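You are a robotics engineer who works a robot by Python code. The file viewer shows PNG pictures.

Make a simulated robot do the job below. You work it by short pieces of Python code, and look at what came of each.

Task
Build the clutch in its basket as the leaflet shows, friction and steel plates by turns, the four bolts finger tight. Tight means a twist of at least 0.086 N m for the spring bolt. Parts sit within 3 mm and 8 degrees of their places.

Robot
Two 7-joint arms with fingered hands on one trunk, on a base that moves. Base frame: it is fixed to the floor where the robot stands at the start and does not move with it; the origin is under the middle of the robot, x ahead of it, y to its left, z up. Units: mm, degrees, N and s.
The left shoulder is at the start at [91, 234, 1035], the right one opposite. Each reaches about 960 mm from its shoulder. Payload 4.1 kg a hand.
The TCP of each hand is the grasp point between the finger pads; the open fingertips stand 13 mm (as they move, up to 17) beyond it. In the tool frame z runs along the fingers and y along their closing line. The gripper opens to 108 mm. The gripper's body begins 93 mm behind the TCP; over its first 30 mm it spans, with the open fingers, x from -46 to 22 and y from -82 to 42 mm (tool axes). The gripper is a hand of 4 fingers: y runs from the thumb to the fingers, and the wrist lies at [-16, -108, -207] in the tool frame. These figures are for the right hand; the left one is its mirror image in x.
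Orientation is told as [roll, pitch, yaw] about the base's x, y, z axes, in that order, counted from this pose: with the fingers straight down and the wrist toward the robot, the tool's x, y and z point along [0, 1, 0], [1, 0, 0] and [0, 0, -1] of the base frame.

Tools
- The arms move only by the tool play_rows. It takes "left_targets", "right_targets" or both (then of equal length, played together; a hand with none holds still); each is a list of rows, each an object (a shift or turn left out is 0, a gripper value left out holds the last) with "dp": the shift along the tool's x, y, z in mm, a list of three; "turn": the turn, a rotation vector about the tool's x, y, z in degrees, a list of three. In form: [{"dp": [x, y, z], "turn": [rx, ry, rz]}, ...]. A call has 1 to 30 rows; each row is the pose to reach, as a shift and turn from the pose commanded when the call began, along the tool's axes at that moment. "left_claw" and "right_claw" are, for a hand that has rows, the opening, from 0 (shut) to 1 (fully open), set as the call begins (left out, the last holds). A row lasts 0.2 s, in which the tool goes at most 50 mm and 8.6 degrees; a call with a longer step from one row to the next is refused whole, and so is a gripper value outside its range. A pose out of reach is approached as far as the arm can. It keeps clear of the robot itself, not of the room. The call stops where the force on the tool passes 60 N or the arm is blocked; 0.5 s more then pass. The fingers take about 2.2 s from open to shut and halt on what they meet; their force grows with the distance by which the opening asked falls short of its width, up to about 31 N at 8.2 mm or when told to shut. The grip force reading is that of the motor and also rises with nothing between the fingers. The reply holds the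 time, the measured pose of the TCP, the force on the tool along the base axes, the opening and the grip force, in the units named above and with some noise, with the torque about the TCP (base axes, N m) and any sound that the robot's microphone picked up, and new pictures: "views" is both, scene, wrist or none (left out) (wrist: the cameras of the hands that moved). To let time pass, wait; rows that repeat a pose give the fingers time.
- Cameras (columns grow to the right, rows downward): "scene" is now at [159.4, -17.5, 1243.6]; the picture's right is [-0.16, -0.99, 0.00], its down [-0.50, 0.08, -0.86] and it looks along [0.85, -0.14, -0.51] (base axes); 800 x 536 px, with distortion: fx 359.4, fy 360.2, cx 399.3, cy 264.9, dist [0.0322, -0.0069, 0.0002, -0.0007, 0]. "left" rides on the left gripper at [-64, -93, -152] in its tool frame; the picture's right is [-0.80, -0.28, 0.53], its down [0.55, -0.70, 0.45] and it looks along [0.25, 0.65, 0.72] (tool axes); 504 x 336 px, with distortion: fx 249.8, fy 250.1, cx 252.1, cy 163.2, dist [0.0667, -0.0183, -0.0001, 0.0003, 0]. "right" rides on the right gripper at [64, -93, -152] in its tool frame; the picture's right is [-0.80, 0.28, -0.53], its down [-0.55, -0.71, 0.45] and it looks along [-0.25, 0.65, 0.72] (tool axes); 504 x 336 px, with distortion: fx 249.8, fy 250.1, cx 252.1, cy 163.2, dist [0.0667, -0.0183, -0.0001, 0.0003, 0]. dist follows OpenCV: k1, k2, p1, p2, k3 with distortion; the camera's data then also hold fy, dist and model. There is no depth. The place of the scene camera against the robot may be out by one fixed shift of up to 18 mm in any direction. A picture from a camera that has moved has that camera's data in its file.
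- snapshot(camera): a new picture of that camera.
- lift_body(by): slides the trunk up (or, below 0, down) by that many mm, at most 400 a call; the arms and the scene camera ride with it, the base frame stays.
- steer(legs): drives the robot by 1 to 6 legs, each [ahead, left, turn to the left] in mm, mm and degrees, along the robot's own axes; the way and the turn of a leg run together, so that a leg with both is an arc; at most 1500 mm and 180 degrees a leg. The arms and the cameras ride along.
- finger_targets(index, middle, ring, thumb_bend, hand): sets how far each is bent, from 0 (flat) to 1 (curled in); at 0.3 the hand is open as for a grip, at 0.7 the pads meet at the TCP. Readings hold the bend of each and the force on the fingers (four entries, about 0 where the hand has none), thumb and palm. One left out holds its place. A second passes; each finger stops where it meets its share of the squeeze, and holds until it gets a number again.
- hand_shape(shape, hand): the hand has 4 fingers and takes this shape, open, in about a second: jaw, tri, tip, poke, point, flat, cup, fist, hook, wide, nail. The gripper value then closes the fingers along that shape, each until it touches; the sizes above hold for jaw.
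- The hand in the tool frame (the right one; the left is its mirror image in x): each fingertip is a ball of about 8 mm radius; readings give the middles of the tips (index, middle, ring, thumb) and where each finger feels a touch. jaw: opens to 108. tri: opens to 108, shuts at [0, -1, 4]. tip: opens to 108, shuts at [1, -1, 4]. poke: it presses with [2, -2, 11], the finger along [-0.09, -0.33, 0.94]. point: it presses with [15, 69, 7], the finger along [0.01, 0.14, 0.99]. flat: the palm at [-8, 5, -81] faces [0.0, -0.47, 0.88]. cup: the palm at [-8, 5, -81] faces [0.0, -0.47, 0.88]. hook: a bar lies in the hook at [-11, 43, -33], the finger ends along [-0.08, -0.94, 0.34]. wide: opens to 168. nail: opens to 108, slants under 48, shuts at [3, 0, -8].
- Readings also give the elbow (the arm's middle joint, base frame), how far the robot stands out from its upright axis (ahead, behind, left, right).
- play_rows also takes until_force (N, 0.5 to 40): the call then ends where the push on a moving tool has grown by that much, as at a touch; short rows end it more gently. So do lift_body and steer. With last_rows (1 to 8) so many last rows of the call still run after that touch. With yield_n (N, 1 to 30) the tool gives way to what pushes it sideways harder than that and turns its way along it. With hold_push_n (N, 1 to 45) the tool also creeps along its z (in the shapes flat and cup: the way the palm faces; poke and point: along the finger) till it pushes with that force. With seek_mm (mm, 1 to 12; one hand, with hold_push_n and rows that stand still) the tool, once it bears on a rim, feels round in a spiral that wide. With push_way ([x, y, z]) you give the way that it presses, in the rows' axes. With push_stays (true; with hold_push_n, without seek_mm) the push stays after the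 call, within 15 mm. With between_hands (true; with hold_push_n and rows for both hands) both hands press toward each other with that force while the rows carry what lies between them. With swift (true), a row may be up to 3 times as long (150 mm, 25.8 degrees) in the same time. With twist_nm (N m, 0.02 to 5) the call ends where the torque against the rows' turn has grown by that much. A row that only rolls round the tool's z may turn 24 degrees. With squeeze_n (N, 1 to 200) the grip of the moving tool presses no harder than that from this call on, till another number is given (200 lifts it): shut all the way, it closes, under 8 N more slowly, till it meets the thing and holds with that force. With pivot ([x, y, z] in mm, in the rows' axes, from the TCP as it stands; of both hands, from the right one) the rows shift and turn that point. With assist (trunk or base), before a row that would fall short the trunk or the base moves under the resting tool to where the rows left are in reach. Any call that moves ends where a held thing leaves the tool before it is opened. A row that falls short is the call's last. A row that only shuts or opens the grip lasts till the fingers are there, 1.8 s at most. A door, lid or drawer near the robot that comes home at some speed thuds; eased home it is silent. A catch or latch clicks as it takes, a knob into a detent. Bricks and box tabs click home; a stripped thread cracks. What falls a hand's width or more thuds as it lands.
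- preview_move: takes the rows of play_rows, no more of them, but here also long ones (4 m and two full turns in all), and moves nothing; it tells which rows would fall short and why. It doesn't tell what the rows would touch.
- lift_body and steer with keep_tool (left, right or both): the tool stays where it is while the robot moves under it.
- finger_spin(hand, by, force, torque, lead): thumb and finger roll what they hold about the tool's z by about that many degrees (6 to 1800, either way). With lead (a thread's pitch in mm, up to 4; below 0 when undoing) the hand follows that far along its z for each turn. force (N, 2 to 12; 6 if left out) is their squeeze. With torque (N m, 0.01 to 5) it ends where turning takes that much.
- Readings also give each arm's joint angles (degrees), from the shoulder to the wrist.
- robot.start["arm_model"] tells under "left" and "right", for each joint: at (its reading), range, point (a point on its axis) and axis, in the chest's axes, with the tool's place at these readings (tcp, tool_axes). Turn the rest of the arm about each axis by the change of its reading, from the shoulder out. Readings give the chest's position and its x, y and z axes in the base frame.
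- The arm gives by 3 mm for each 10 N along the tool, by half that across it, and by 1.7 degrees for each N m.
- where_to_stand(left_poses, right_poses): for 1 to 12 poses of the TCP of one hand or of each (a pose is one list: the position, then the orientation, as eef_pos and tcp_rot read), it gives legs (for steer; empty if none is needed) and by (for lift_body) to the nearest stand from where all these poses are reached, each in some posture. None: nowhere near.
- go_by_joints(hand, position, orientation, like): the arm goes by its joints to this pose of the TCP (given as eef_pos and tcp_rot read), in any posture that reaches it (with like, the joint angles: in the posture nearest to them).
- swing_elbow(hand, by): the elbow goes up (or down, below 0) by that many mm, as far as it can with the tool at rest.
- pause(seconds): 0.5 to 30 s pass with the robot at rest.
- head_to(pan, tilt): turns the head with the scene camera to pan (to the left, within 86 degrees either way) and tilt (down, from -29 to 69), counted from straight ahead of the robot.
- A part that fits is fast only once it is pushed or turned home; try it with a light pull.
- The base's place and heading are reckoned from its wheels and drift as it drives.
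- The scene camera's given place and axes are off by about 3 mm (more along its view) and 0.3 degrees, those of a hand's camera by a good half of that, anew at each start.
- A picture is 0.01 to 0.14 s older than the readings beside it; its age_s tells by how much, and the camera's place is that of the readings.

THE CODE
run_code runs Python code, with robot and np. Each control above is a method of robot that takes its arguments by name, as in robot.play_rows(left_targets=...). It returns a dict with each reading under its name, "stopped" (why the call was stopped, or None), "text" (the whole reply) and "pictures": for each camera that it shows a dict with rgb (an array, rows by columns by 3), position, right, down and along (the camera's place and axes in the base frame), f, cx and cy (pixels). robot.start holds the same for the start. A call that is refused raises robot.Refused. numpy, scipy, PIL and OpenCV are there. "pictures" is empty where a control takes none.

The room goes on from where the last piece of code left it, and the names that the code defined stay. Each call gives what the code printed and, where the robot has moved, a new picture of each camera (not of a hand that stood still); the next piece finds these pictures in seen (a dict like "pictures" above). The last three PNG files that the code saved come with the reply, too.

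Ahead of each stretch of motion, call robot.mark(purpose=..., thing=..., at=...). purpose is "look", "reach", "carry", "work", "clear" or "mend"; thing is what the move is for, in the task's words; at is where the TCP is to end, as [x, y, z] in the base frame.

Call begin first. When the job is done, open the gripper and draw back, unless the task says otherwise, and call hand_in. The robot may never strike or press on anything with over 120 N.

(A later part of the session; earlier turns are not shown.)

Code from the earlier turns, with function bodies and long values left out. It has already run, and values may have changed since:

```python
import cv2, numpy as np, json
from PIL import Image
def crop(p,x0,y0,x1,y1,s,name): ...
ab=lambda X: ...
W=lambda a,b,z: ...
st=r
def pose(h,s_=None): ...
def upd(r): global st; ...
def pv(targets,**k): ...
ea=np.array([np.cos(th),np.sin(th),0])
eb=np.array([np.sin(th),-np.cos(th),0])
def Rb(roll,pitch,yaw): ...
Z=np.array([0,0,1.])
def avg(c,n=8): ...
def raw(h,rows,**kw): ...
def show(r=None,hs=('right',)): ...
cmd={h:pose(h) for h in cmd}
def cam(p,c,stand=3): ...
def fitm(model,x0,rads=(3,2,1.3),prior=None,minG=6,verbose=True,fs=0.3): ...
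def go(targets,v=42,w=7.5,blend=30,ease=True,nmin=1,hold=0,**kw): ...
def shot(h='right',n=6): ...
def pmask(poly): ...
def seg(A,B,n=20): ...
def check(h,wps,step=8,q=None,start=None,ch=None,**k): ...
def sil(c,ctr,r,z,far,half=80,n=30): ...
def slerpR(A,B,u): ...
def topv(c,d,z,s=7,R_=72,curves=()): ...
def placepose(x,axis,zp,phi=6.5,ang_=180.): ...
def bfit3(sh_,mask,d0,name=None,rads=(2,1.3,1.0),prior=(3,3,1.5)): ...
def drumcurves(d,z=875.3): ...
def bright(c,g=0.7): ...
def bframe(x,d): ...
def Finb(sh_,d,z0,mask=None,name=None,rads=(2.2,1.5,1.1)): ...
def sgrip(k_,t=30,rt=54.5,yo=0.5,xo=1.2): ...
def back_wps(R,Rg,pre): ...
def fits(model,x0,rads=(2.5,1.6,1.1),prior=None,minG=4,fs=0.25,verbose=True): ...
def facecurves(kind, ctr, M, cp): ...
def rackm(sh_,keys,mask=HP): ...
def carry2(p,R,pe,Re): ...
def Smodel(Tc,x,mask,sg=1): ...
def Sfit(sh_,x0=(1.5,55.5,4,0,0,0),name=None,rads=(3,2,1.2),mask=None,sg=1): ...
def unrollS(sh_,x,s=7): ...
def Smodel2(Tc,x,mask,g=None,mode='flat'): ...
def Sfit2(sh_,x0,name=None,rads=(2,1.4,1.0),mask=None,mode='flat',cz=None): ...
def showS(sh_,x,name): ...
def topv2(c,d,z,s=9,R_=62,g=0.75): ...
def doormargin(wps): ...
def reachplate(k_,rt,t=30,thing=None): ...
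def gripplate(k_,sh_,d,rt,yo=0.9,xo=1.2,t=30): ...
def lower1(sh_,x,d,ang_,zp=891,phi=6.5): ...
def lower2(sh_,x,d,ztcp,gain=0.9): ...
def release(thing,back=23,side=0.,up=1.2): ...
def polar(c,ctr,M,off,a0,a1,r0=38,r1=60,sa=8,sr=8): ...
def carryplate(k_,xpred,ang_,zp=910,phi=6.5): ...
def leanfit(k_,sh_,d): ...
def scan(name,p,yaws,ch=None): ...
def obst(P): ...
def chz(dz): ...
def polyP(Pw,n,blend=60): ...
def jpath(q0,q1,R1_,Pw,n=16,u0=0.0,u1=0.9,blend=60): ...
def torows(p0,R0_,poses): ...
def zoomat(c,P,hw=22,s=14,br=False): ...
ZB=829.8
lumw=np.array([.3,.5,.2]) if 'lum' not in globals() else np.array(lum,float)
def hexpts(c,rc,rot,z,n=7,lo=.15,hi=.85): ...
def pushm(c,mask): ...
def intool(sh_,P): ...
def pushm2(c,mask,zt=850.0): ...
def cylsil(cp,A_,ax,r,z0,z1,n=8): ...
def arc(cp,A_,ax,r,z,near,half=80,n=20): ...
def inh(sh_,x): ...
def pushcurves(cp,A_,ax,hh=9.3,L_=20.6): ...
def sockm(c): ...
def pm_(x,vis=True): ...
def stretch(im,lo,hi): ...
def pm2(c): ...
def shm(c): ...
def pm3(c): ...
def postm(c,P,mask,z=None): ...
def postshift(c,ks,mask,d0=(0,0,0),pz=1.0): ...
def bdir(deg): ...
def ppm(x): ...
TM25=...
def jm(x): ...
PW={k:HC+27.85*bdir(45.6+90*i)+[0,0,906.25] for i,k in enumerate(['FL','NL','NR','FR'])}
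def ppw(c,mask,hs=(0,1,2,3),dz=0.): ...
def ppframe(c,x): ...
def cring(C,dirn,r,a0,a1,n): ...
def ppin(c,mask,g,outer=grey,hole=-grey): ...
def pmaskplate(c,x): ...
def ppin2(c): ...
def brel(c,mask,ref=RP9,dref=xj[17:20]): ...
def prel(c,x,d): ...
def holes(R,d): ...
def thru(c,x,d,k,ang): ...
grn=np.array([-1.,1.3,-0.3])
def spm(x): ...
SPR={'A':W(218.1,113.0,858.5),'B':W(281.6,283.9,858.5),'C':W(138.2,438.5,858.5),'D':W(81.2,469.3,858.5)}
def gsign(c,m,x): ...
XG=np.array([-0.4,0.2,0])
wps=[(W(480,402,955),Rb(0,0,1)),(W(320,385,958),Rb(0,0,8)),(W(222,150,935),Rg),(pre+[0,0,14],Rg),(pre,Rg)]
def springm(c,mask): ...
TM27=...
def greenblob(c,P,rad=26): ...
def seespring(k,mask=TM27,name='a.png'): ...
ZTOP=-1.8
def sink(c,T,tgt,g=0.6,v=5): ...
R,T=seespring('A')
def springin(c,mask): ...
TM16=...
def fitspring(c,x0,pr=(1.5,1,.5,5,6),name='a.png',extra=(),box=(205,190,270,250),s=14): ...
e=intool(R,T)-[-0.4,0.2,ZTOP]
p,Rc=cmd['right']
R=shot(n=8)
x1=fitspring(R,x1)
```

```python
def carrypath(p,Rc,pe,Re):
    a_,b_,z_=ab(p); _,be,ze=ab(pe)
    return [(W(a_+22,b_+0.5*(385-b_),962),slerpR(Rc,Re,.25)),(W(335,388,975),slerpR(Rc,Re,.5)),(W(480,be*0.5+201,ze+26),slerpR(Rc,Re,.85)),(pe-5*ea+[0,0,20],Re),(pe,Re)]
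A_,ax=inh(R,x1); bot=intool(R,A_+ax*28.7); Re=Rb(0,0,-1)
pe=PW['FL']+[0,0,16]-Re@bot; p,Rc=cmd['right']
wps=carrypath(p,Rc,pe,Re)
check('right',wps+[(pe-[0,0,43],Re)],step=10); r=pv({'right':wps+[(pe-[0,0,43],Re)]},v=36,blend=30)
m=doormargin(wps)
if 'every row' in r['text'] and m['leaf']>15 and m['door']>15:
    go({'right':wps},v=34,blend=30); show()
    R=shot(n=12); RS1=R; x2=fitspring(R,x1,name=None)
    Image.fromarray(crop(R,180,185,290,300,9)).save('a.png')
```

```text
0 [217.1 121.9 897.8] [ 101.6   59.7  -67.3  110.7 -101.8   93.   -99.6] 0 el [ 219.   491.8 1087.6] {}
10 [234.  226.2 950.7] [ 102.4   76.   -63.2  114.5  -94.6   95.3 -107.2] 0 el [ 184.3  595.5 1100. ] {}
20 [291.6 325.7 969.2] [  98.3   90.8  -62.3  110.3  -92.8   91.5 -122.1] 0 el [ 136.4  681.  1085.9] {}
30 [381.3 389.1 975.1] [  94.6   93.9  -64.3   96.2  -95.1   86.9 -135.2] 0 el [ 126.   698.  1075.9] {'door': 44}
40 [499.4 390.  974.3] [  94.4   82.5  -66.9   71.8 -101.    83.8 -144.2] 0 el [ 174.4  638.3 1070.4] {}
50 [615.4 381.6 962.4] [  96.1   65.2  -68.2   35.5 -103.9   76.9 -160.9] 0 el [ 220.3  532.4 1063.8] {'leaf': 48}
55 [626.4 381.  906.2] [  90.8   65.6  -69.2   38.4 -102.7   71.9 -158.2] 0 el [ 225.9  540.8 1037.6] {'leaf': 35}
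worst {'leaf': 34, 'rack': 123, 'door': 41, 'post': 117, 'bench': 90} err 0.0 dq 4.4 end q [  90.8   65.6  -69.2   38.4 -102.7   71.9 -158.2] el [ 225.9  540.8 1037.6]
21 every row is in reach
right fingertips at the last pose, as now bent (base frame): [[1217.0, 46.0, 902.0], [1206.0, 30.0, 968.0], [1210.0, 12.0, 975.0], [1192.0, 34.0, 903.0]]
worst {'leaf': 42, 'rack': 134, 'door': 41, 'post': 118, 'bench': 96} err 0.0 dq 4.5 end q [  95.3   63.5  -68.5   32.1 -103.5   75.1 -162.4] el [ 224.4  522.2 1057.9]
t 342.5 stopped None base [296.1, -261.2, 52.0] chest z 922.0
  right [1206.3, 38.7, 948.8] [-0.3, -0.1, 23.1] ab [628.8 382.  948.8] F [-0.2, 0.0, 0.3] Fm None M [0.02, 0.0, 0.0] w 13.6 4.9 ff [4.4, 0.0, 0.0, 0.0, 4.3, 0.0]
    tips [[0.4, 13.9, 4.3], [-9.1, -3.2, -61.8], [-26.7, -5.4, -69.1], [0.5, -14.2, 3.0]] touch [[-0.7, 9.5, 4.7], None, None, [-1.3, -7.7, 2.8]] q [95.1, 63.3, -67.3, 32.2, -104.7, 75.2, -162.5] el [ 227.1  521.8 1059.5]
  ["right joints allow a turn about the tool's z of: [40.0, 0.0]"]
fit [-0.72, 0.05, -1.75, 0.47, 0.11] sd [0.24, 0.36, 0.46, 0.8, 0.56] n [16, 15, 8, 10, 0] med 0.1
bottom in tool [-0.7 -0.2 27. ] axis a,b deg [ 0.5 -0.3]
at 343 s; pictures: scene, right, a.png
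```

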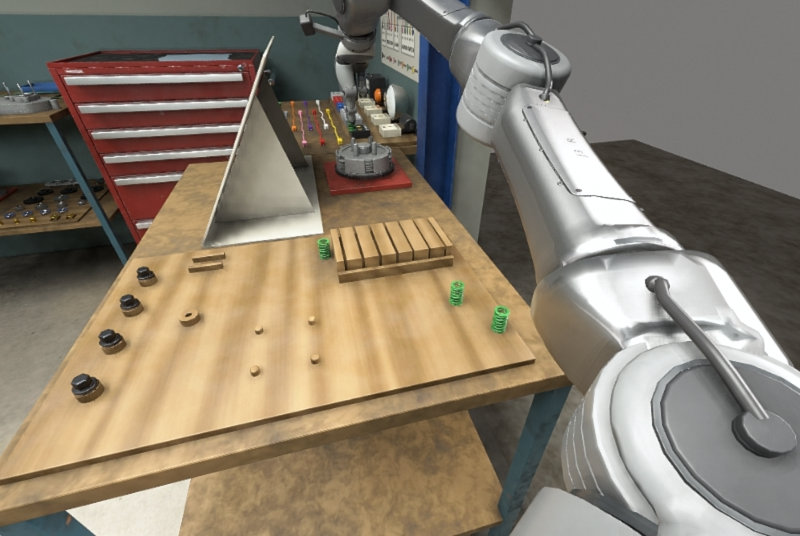

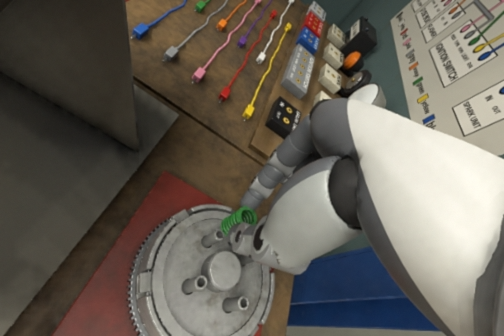

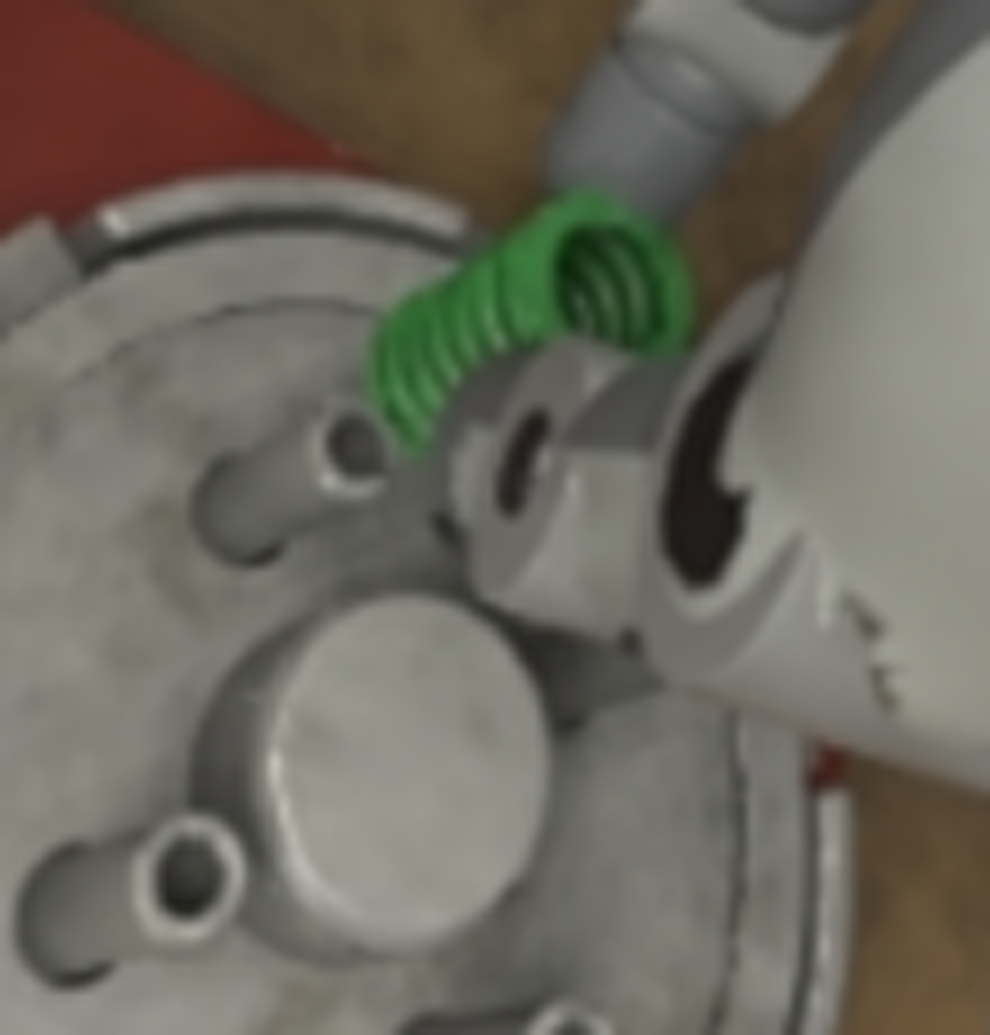

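```python
def greenmask(c,k=3):
    im=c['rgb'].astype(float); g=((im[...,1]-np.maximum(im[...,0],im[...,2]))>10).astype(np.uint8)
    g=cv2.morphologyEx(g,cv2.MORPH_CLOSE,np.ones((5,5),np.uint8)); return cv2.dilate(g,np.ones((k,k),np.uint8)).astype(bool)
def holeshift(c,ks,mask,d0=(0,0,0),pz=0.8,outer=True):
    def m(y):
        o=[]
        for k in ks:
            o.append((c,circ(PW[k]+y,3.0,24),-lumw,mask))
            if outer: o.append((c,sil(c,PW[k]+y,4.82,PW[k][2]+y[2]-.2,False,60,10),lumw,mask))
        return o
    x=fitm(m,d0,rads=(3,2,1.3,1.0),minG=3,prior=[4,4,pz]); return x,m
def togo(c,x,P,L_=28.7):
    A_,ax=inh(c,x); e=P-(A_+ax*L_); print('to go a,b,z',np.round([e@ea,e@eb,e[2]],2)); return e
dd,m=holeshift(R,['FL','NL','NR'],TM16|greenmask(R))
for k in ['FL','NL','NR']: holeshift(R,[k],TM16|greenmask(R),dd,0.01)
e=togo(R,x2,PW['FL']+dd)
overlay(R,[q[1] for q in m(dd)]+[q[1] for q in springin(R,None)(x2)],box=(180,195,275,320),s=8,name='b.png')
def stepto(e,gap,v=3.5,uf=2):
    p,Rc=cmd['right']; e=e+[0,0,gap]
    go({'right':[(p+e*[1,1,0.3],Rc),(p+e,Rc)]},v=v,ease=False,blend=1,until_force=uf); print(st['stopped'],st['right_contact_force'])
stepto(e,3.0)
R=shot(n=12); RS2=R; x3=fitspring(R,x2,name=None); dd,m=holeshift(R,['NL','NR'],TM16|greenmask(R)); e=togo(R,x3,PW['FL']+dd)
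overlay(R,[q[1] for q in m(dd)]+[q[1] for q in springin(R,None)(x3)]+[circ(PW['FL']+dd,4.8,20)]+cylsil(R['position'],PW['FL']+dd,-Z,4.8,0,26),box=(180,195,275,320),s=8,name='a.png');
```

```text
fit [0.06, -0.55, -0.12] sd [0.22, 0.15, 0.49] n [16, 10, 24, 10, 24, 10] med 0.1
fit [0.05, -0.65, -0.12] sd [0.16, 0.16, 0.01] n [16, 10] med 0.1
fit [0.11, -0.48, -0.12] sd [0.12, 0.12, 0.01] n [24, 10] med 0.1
fit [0.03, -0.58, -0.12] sd [0.12, 0.13, 0.01] n [24, 10] med 0.08
to go a,b,z [ -2.3  -0.5 -16.1]
None [0.0, -1.1, 1.0]
fit [-0.79, 0.13, -1.71, 0.44, 0.3] sd [0.24, 0.35, 0.46, 0.77, 0.56] n [16, 15, 8, 10, 0] med 0.11
bottom in tool [-0.6 -0.1 27. ] axis a,b deg [0.4 0. ]
fit [1.0, -0.75, -0.17] sd [0.28, 0.21, 0.59] n [24, 10, 24, 10] med 0.11
to go a,b,z [ 2.  -0.5 -2.9]
at 344 s; pictures: scene, right, b.png, a.png
```

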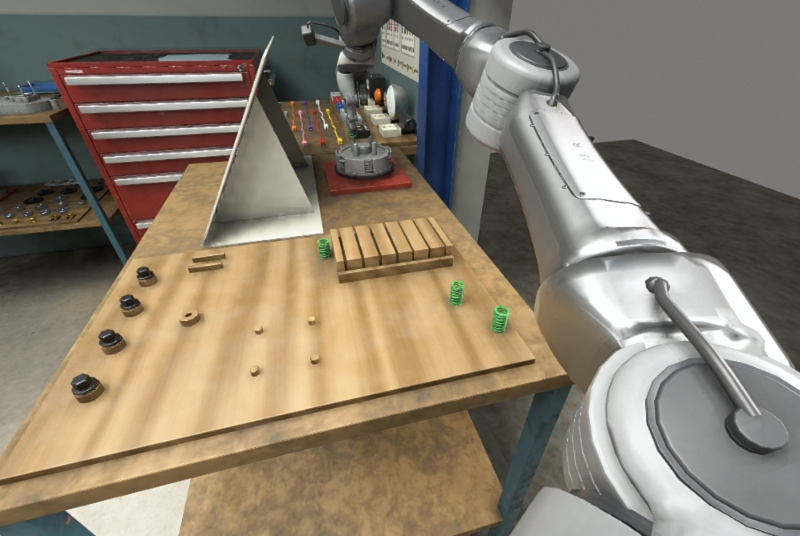

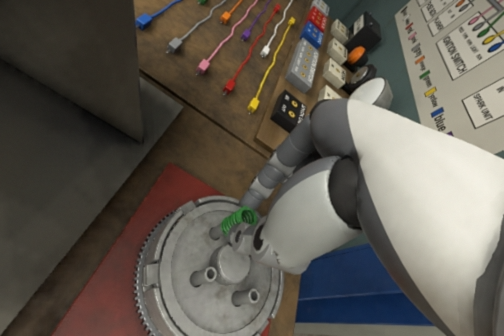

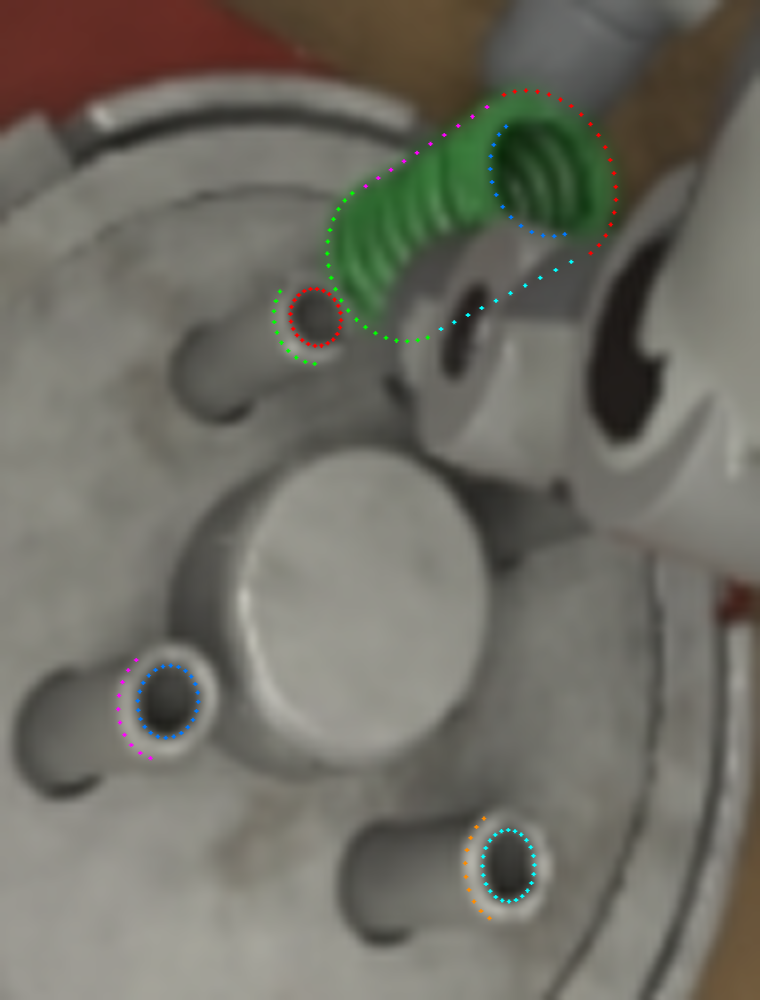

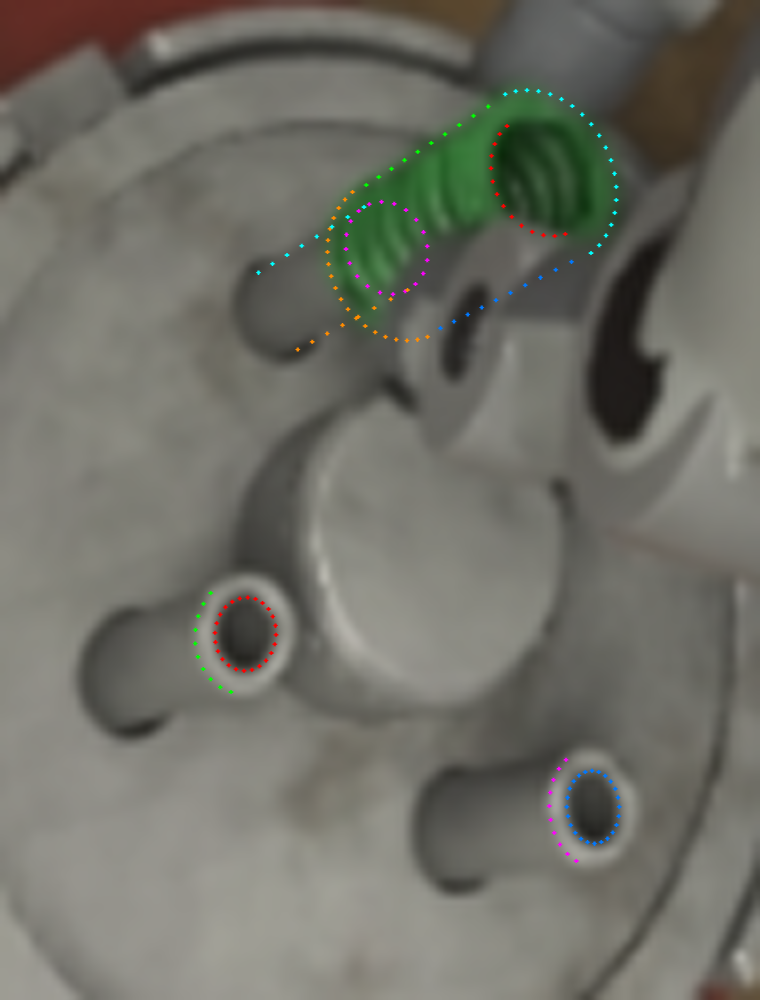

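```python
def nudge(e,dz,g=1.0):
    p,Rc=cmd['right']; go({'right':[(p+g*e*[1,1,0]-[0,0,dz],Rc)]},v=1.3,ease=False,blend=0,nmin=2)
def slide(n,v=2.6,uf=2.5):
    p,Rc=cmd['right']; go({'right':[(p-[0,0,5],Rc)]},v=1.7,ease=False,blend=0,until_force=1.5) if False else None
    rows=[1.5,3,4.7,6.5]+list(np.linspace(6.5,n,int(np.ceil((n-6.5)/3.5))+1)[1:])
    dn=Rc.T@(-Z); raw('right',[{'dp':[float(v) for v in dn*z]} for z in rows],until_force=uf); show()
nudge(e,1.0,0.95)
R=shot(n=12); RS3=R; x3=fitspring(R,x3,name=None); dd,m=holeshift(R,['NL','NR'],TM16|greenmask(R)); e=togo(R,x3,PW['FL']+dd)
if np.hypot(e[0],e[1])<0.8:
    slide(-e[2]+24.5)
    R=shot(n=8); RS4=R; x4=fitspring(R,x3,name=None); dd,m=holeshift(R,['NL','NR'],TM16|greenmask(R)); e=togo(R,x4,PW['FL']+dd)
Image.fromarray(crop(R,190,185,290,300,8)).save('a.png')
```

```text
fit [-0.8, 0.14, -1.64, 0.57, 0.02] sd [0.24, 0.36, 0.46, 0.83, 0.6] n [16, 15, 8, 10, 0] med 0.19
bottom in tool [-0.8 -0.1 27.1] axis a,b deg [ 0.6 -0.3]
fit [1.0, -0.09, 0.12] sd [0.26, 0.21, 0.57] n [24, 10, 24, 10] med 0.1
to go a,b,z [-0.9  0.7 -2. ]
at 344 s; pictures: scene, a.png
```

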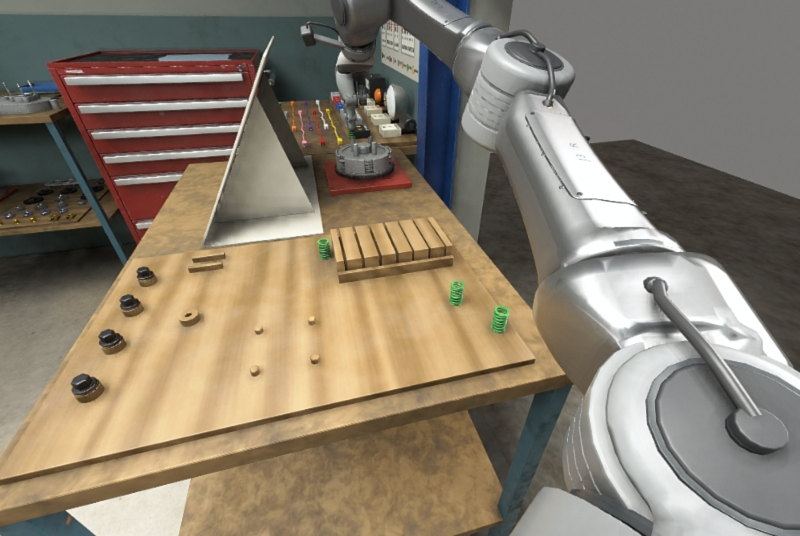

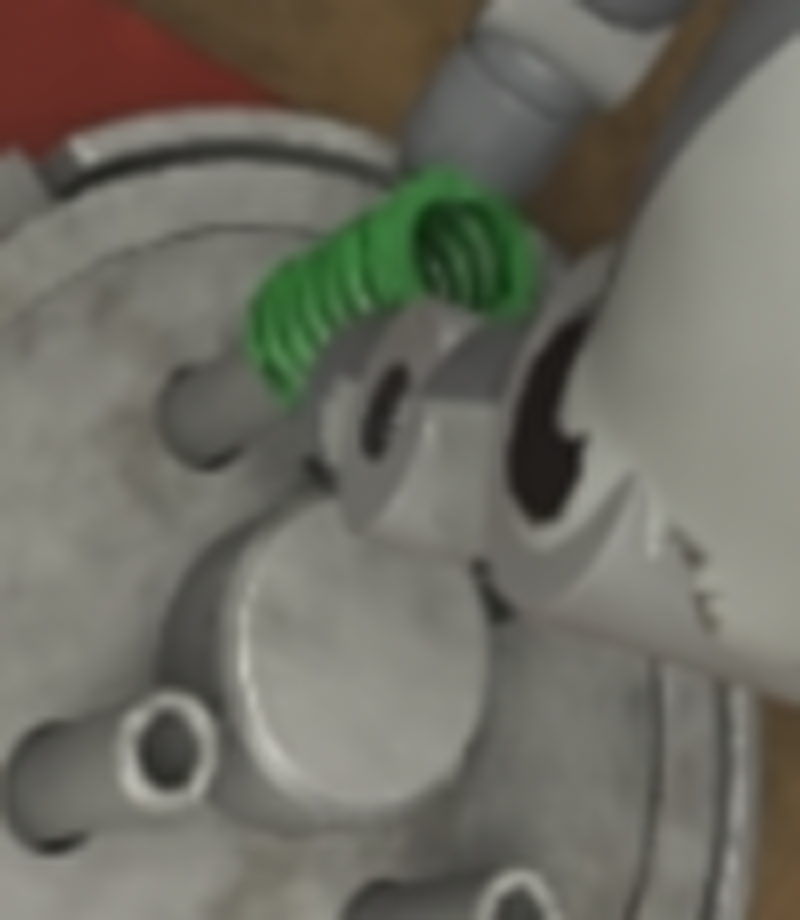

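```python
def slide(n,lat=np.zeros(3),uf=2.0):
    p,Rc=cmd['right']; rows=[0.6,1.6,3,4.7,6.5]+list(np.linspace(6.5,n,int(np.ceil((n-6.5)/3.5))+1)[1:])
    raw('right',[{'dp':[float(v) for v in Rc.T@(lat*[1,1,0]-Z*z)]} for z in rows],until_force=uf); show()
slide(-e[2]+24.5,0.35*e)
R=shot(n=8); RS4=R; x4=fitspring(R,x3,name=None,pr=(2,1.5,2,10,15)); dd,m=holeshift(R,['NL','NR'],TM16|greenmask(R)); e=togo(R,x4,PW['FL']+dd)
overlay(R,[q[1] for q in m(dd)]+[q[1] for q in springin(R,None)(x4)],box=(190,185,290,300),s=8,name='a.png');
```

```text
t 347.0 stopped None base [296.1, -261.2, 52.0] chest z 922.0
  right [1204.3, 41.3, 908.8] [-0.3, -0.1, 23.1] ab [628.  378.8 908.8] F [0.5, -0.3, -0.8] Fm None M [-0.01, 0.0, 0.03] w 13.6 5.3 ff [4.2, 0.1, 0.0, 0.0, 4.2, 0.0]
    tips [[0.4, 13.9, 4.3], [-9.1, -3.2, -61.8], [-26.7, -5.4, -69.1], [0.5, -14.2, 3.0]] touch [[0.5, 8.5, 3.6], None, None, [-0.7, -8.1, 3.1]] q [90.5, 65.7, -67.6, 39.1, -104.2, 72.5, -157.9] el [ 225.   541.2 1037.1]
  ["right joints allow a turn about the tool's z of: [50.0, -10.0]"]
fit [-0.78, 0.2, -1.62, 0.54, -0.9] sd [0.54, 0.83, 1.2, 0.93, 0.68] n [16, 14, 6, 10, 0] med 0.1
bottom in tool [-1.2 -0.1 27.1] axis a,b deg [ 0.4 -1.1]
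fit [0.37, 1.25, -0.16] sd [0.28, 0.21, 0.52] n [24, 10, 24, 10] med 0.1
to go a,b,z [-0.  -0.  24.5]
at 347 s; pictures: scene, right, a.png
```

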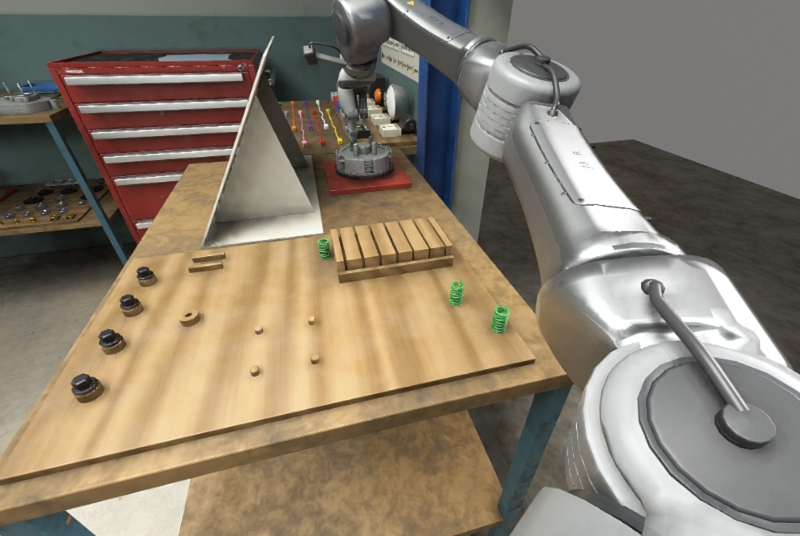

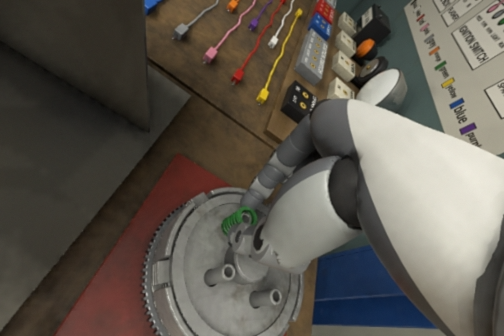

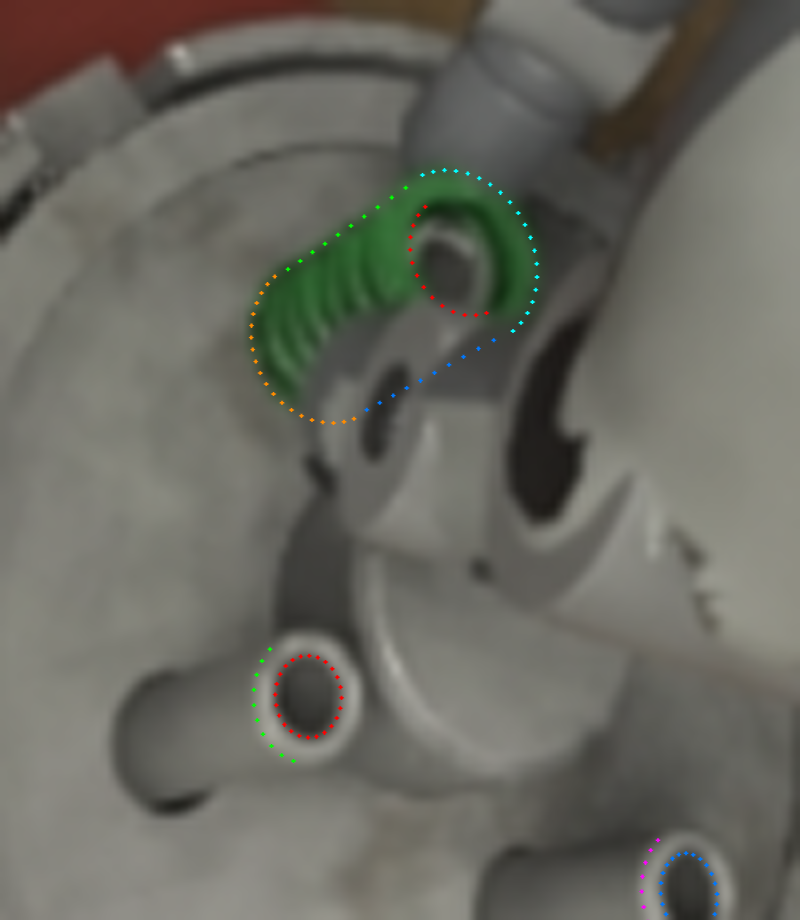

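```python
S=cam(avg('scene',8),'scene')
xw=fitm(lambda x:[(S,seg(W(225,x[0],861),W(305,x[1],861),20),None,None)],[296,296],rads=(2.5,1.5,1.1),minG=3)
xB=fitm(springm(S,None),[*ab(SPR['B'])[:2],0.3],rads=(3,2,1.3),minG=4,prior=[5,5,.3])
overlay(S,[seg(W(225,xw[0],861),W(305,xw[1],861),20)]+[q[1] for q in springm(S,None)(xB)],box=(305,220,365,280),s=14,name='a.png')
SPR['B']=W(xB[0]+.2,xB[1]-.6,858.5)
Rg=Rb(0,0,-4); pre=SPR['B']+[0,0,19]-Rg@XG; p,Rc=cmd['right']
wps=[(p+[0,0,32],Rc),(W(480,398,955),Rb(0,0,-2)),(W(330,385,950),Rg),(pre+[0,0,26]+8*eb,Rg),(pre+[0,0,10],Rg)]
qe=check('right',wps+[(pre-[0,0,21],Rg)],step=8);
```

```text
fit [297.61, 297.87] sd [0.41, 0.49] n [20] med 0.11
fit [284.77, 284.49, 0.31] sd [0.63, 0.17, 0.3] n [20, 20, 11, 10, 10] med 0.18
0 [625.6 380.3 920.4] [  91.8   65.1  -67.6   37.1 -104.    73.5 -159.1] 0 el [ 226.7  536.9 1041.6] {'leaf': 33}
8 [543.4 390.3 948.7] [  92.8   77.9  -68.3   63.3 -103.3   80.5 -145.1] 0 el [ 193.   614.1 1059.4] {'leaf': 49}
16 [449.2 395.3 954. ] [  93.4   88.1  -67.3   85.7 -101.6   86.3 -132.1] 0 el [ 154.6  669.8 1068.6] {}
24 [354.9 387.  950.7] [  95.4   93.9  -65.6  104.   -99.1   92.5 -118.7] 0 el [ 127.1  698.3 1075.8] {}
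32 [300.1 323.1 919.2] [  96.6   86.8  -65.9  113.7 -100.    97.1 -102.5] 0 el [ 156.8  661.3 1078.2] {}
39 [284.8 283.5 856.5] [  93.1   80.2  -68.7  118.5 -104.9   95.7  -91.6] 0 el [ 185.2  627.  1062. ] {'rack': 33}
worst {'leaf': 33, 'rack': 33, 'door': 61, 'post': 118, 'bench': 65} err 0.0 dq 4.3 end q [  93.1   80.2  -68.7  118.5 -104.9   95.7  -91.6] el [ 185.2  627.  1062. ]
at 347 s; pictures: a.png
```

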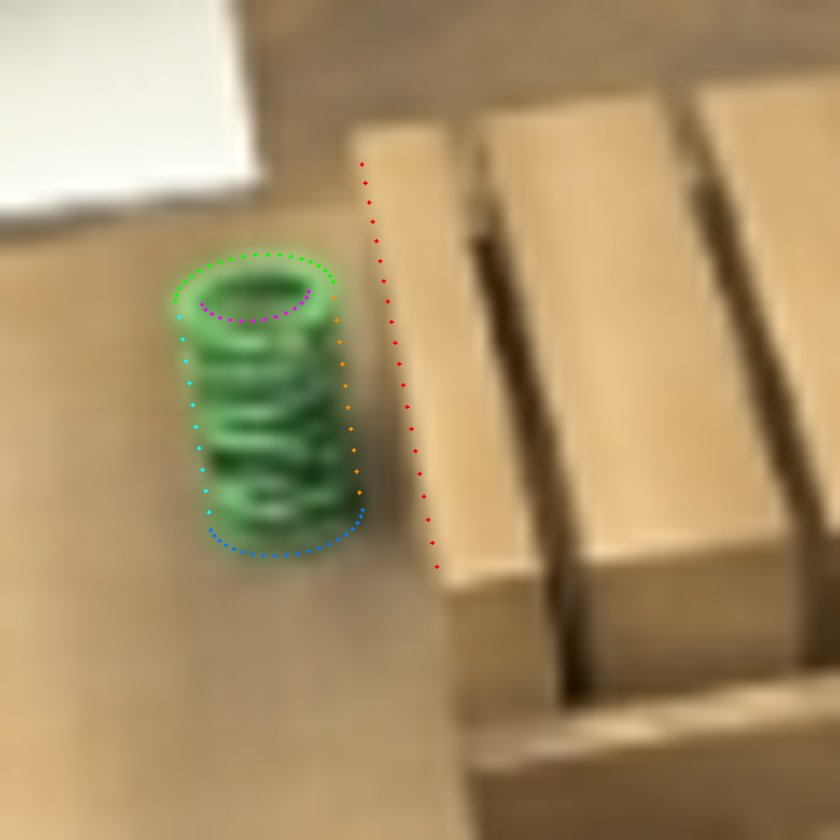

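```python
def go2(wps,pend,ntail=3,v=38,w=7.5,blend=30,head=(),**kw):
    p0=cmd['right']; st0=head[-1] if head else p0
    rows=list(head)+list(sample([st0]+wps,v,w,True,blend,1)); pl,Rl=wps[-1]
    rows+=[(pl+(pend-pl)*(i+1)/ntail,Rl) for i in range(ntail)]
    assert len(rows)<=30,len(rows)
    r=upd(robot.play_rows(right_targets=torows(*p0,rows),**kw))
    cmd['right']=pose('right') if r['stopped'] or np.linalg.norm(pose('right')[0]-rows[-1][0])>7 else rows[-1]
    return r
def letgo(thing,at,dz=2.0,claw=0.235):
    p,Rc=cmd['right']
    if dz: go({'right':[(p-[0,0,dz],Rc)]},v=2,ease=False,until_force=2); print(st['stopped'],st['right_contact_force'])
    robot.mark(purpose='clear',thing=thing,at=[float(v) for v in at])
    raw('right',[{'dp':[0,0,0]}],right_claw=claw); print(st['right_finger forces'],st['right_contact_force'],[l for l in st['text'].split('\n') if 'heard' in l])
    p,Rc=cmd['right']; go({'right':[(p+[0,0,26],Rc)]},v=13,ease=False)
p,Rc=cmd['right']
letgo('spring',p+[0,0,24])
R=shot(n=6); RS5=R; Image.fromarray(crop(R,180,190,290,320,7)).save('b.png')
robot.mark(purpose='reach',thing='spring',at=[float(v) for v in SPR['B']-[0,0,2]])
p,Rc=cmd['right']
wps=[(p+[0,0,12]-15*ea,Rc),(W(480,398,955),Rb(0,0,-2)),(W(330,385,950),Rg),(pre+[0,0,30]+8*eb,Rg),(pre+[0,0,10],Rg)]
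go2(wps,pre); show()
R,T=seespring('B',mask=TM25)
```

```text
None [-0.4, -0.6, -0.1]
[0.1, 0.0, 0.0, 0.0, 0.3, 0.1] [-0.1, 0.2, 0.6] []
t 354.4 stopped None base [296.1, -261.2, 52.0] chest z 920.3
  right [854.5, -10.0, 877.4] [0.1, -0.1, 20.0] ab [287.6 283.4 877.4] F [0.0, 0.4, 0.1] Fm None M [0.03, 0.0, -0.02] w 26.0 0.2 ff [0.0, 0.0, 0.0, 0.0, 0.0, 0.0]
    tips [[0.3, 20.8, 5.3], [-8.3, -4.6, -51.4], [-26.8, -8.8, -59.7], [-0.7, -20.4, 3.2]] touch None q [94.4, 80.2, -67.2, 116.9, -103.5, 97.2, -93.3] el [ 182.6  625.9 1067.9]
  ["right joints allow a turn about the tool's z of: [290.0, -60.0]"]
fit [284.35, 285.05, -0.13] sd [0.32, 0.25, 0.62] n [15, 20, 10, 10, 1] med 0.11
tp [287.5 282.9 876.7] cmd [284.8 283.5 877.5] top in tool [-2.4 -3.  18.4]
at 354 s; pictures: scene, right, b.png, a.png
```

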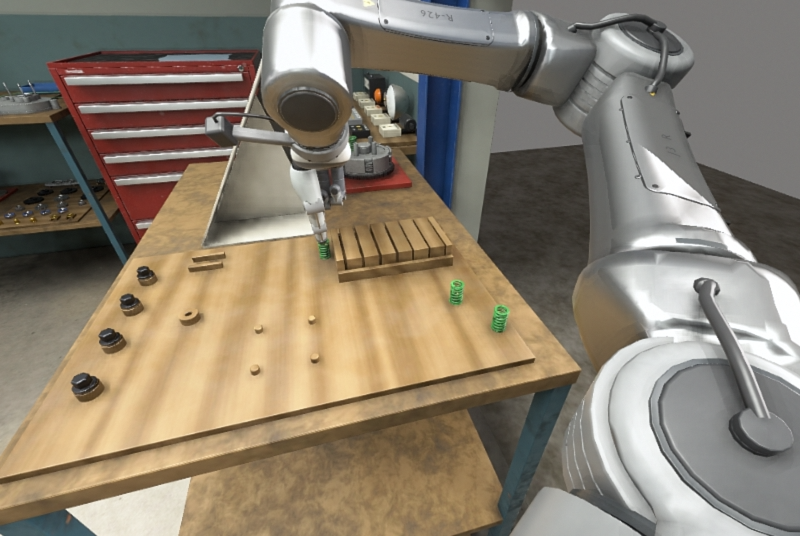

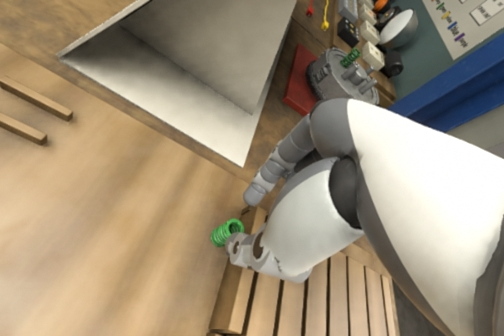

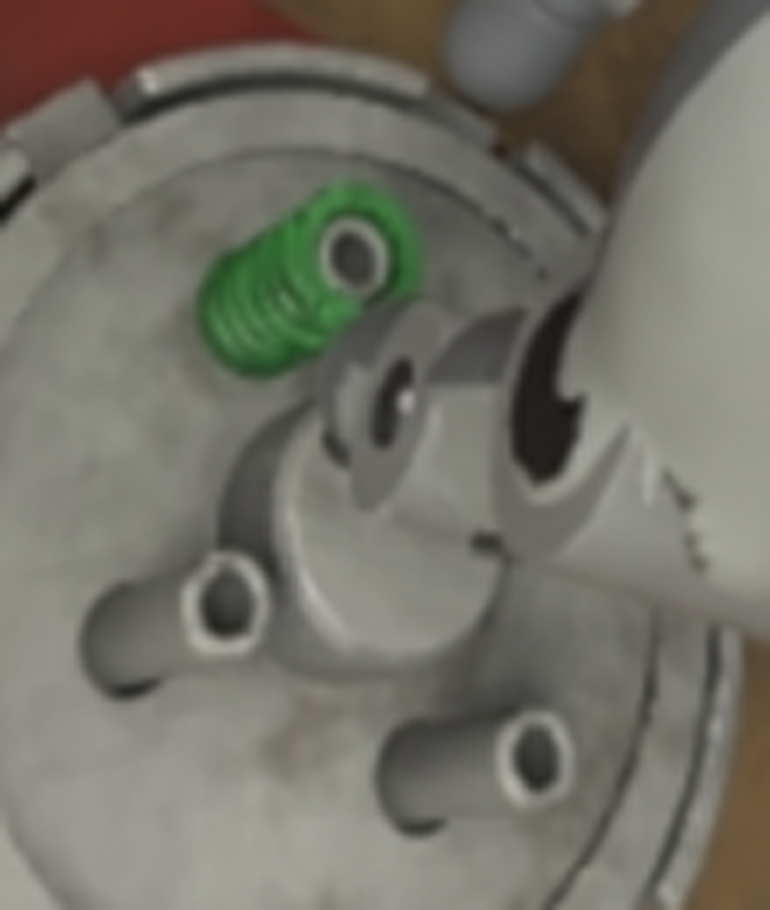

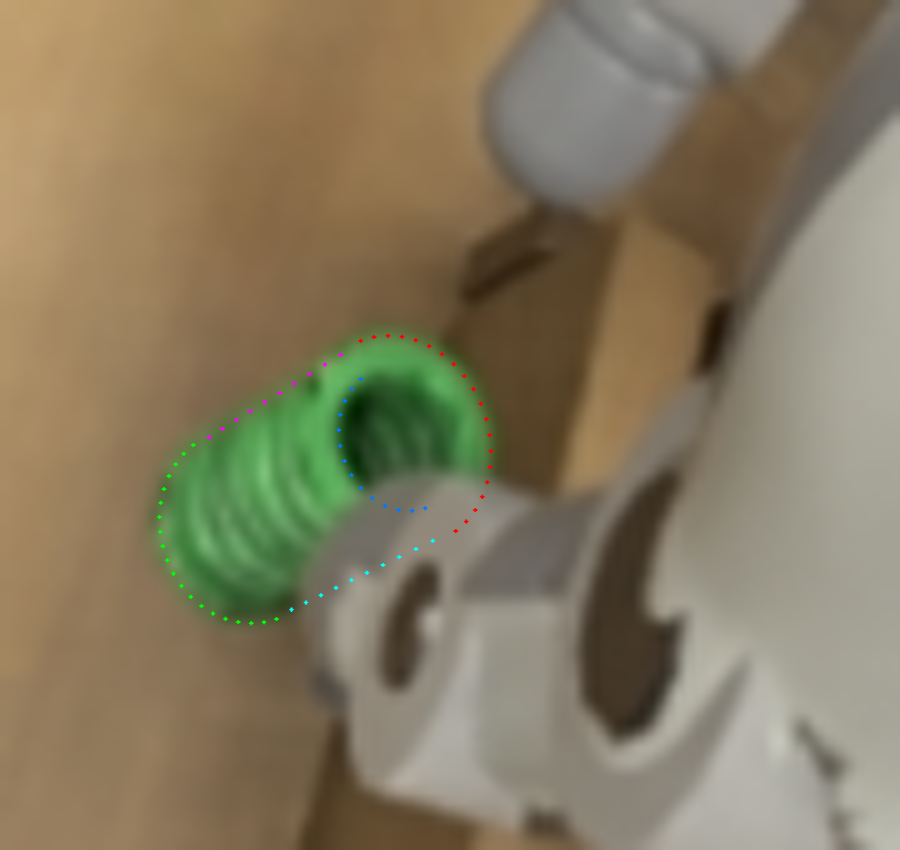

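```python
sink(R,T,[-0.3,0.2,ZTOP+0.3],g=0.9); R,T=seespring('B',mask=TM25)
```

```text
None [0.0, 0.1, 0.0, 0.0, 0.1, 0.1]
fit [283.25, 285.84, -0.09] sd [0.33, 0.26, 0.57] n [20, 18, 14, 10, 10] med 0.11
tp [282.8 285.9 857.1] cmd [281.8 285.2 857.6] top in tool [ 0.1  0.5 -1.3]
at 356 s; pictures: scene, right, a.png
```

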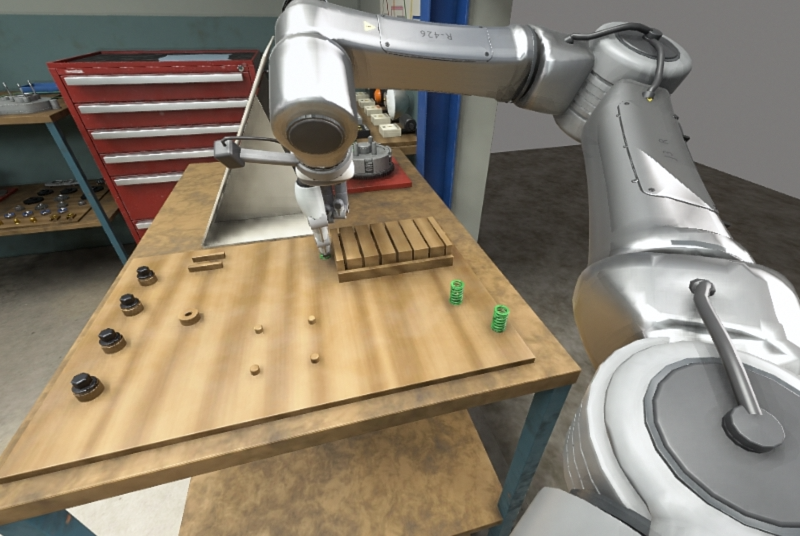

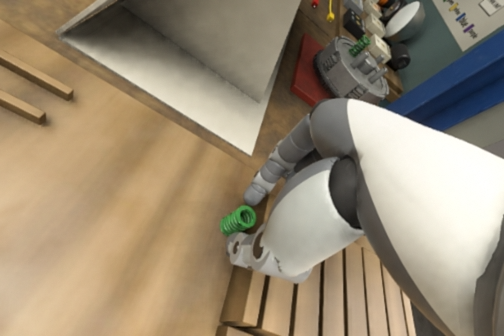

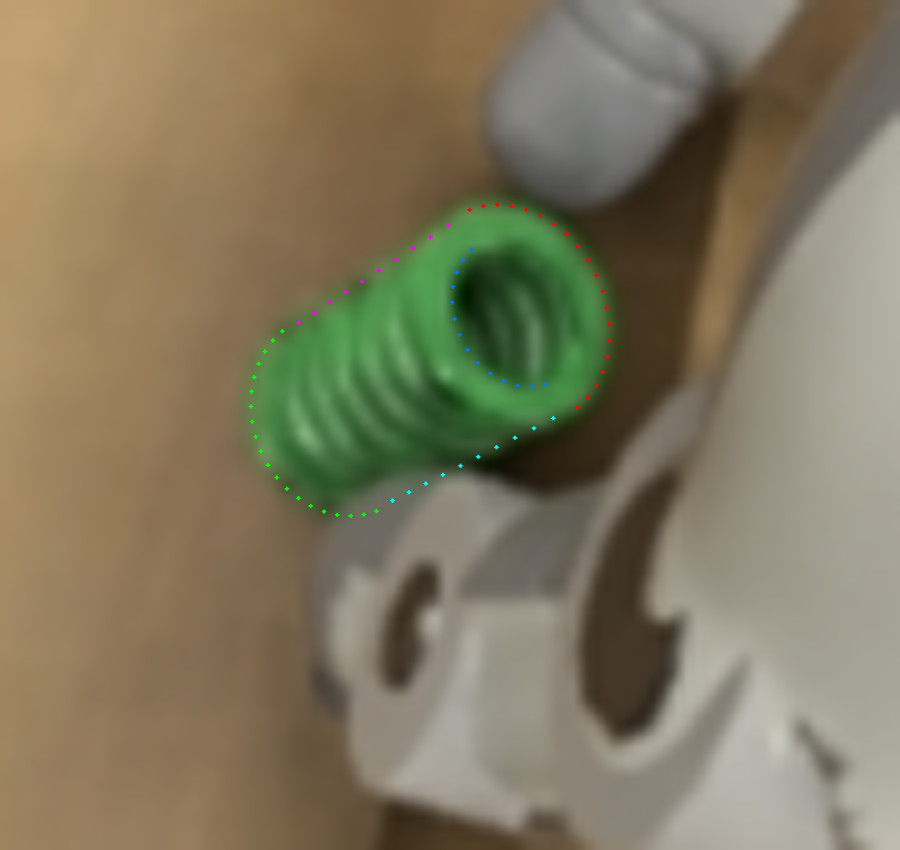

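```python
def grabspring(x0):
    raw('right',[{'dp':[0,0,0]}],right_claw=0.0,squeeze_n=5); print(st['right_finger forces'],st['right_touch'])
    c=shot(n=6); x=fitspring(c,x0,name='b.png'); assert min(st['right_finger forces'][0],st['right_finger forces'][4])>1.5
    A_,ax=inh(c,x); return c,x,intool(c,A_+ax*28.7)
R,x1,bot=grabspring([0.1,0.3,-1.3,0,0])
robot.mark(purpose='carry',thing='spring',at=[float(v) for v in PW['FR']+[0,0,1]])
Re=Rb(0,0,-2); pe=PW['FR']+[0,0,12]-Re@bot-1.0*ea; p,Rc=cmd['right']
head=[(p+[0,0,z],Rc) for z in (4,12,24,40)]
wps=[(W(300,330,940),Rc),(W(360,400,965),Rc),(W(490,418,972),Re),(pe-6*ea+[0,0,26],Re),(pe+[0,0,12],Re)]
m=doormargin(head+wps+[(pe-[0,0,38],Re)]); assert m['leaf']>15 and m['door']>15
go2(wps,pe,ntail=4,v=34,head=head); show()
R=shot(n=12); RS6=R; x2=fitspring(R,x1,name=None)
dd,m=holeshift(R,['FR','NL','NR'],TM16|greenmask(R)); e=togo(R,x2,PW['FR']+dd)
overlay(R,[q[1] for q in m(dd)]+[q[1] for q in springin(R,None)(x2)],box=(150,175,275,300),s=8,name='a.png');
```

```text
[4.1, 0.0, 0.0, 0.0, 4.1, 0.1] [[0.8, 7.2, 4.4], None, None, [0.4, -10.3, 2.5]]
fit [0.47, -1.57, -1.04, -1.15, 0.53] sd [0.24, 0.37, 0.46, 0.82, 0.56] n [16, 17, 8, 10, 0] med 0.19
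bottom in tool [ 0.7 -1.  27.6] axis a,b deg [-1.2  0.4]
worst {'leaf': 58, 'rack': 45, 'door': 50, 'post': 94, 'bench': 76} err 0.0 dq 4.5 end q [  89.9   69.   -69.2   38.8 -101.3   71.5 -160.3] el [ 219.2  563.2 1035.2]
t 362.5 stopped None base [296.1, -261.2, 52.0] chest z 920.7
  right [1222.2, 3.2, 945.9] [-0.2, 0.2, 22.0] ab [628.9 420.9 945.9] F [0.3, -0.8, 0.2] Fm None M [0.0, -0.01, -0.03] w 11.0 5.2 ff [4.7, 0.0, 0.1, 0.0, 4.9, 0.1]
    tips [[0.6, 11.9, 5.4], [-9.1, -3.5, -60.8], [-27.1, -4.7, -68.6], [0.0, -16.1, 2.4]] touch [[1.1, 7.4, 4.3], None, None, [1.3, -9.6, 3.1]] q [93.7, 67.0, -67.4, 33.4, -103.4, 74.9, -163.8] el [ 223.   544.5 1053.9]
  ["right joints allow a turn about the tool's z of: [40.0, 0.0]"]
fit [1.18, -1.31, -1.05, 1.16, -0.77] sd [0.24, 0.36, 0.46, 0.75, 0.54] n [17, 17, 7, 10, 0] med 0.1
bottom in tool [ 0.8 -1.9 27.6] axis a,b deg [ 1.3 -0.9]
fit [0.52, 0.89, -0.07] sd [0.2, 0.12, 0.57] n [0, 5, 24, 10, 24, 10] med 0.19
to go a,b,z [  0.4   1.  -11.8]
at 363 s; pictures: scene, right, b.png, a.png
```

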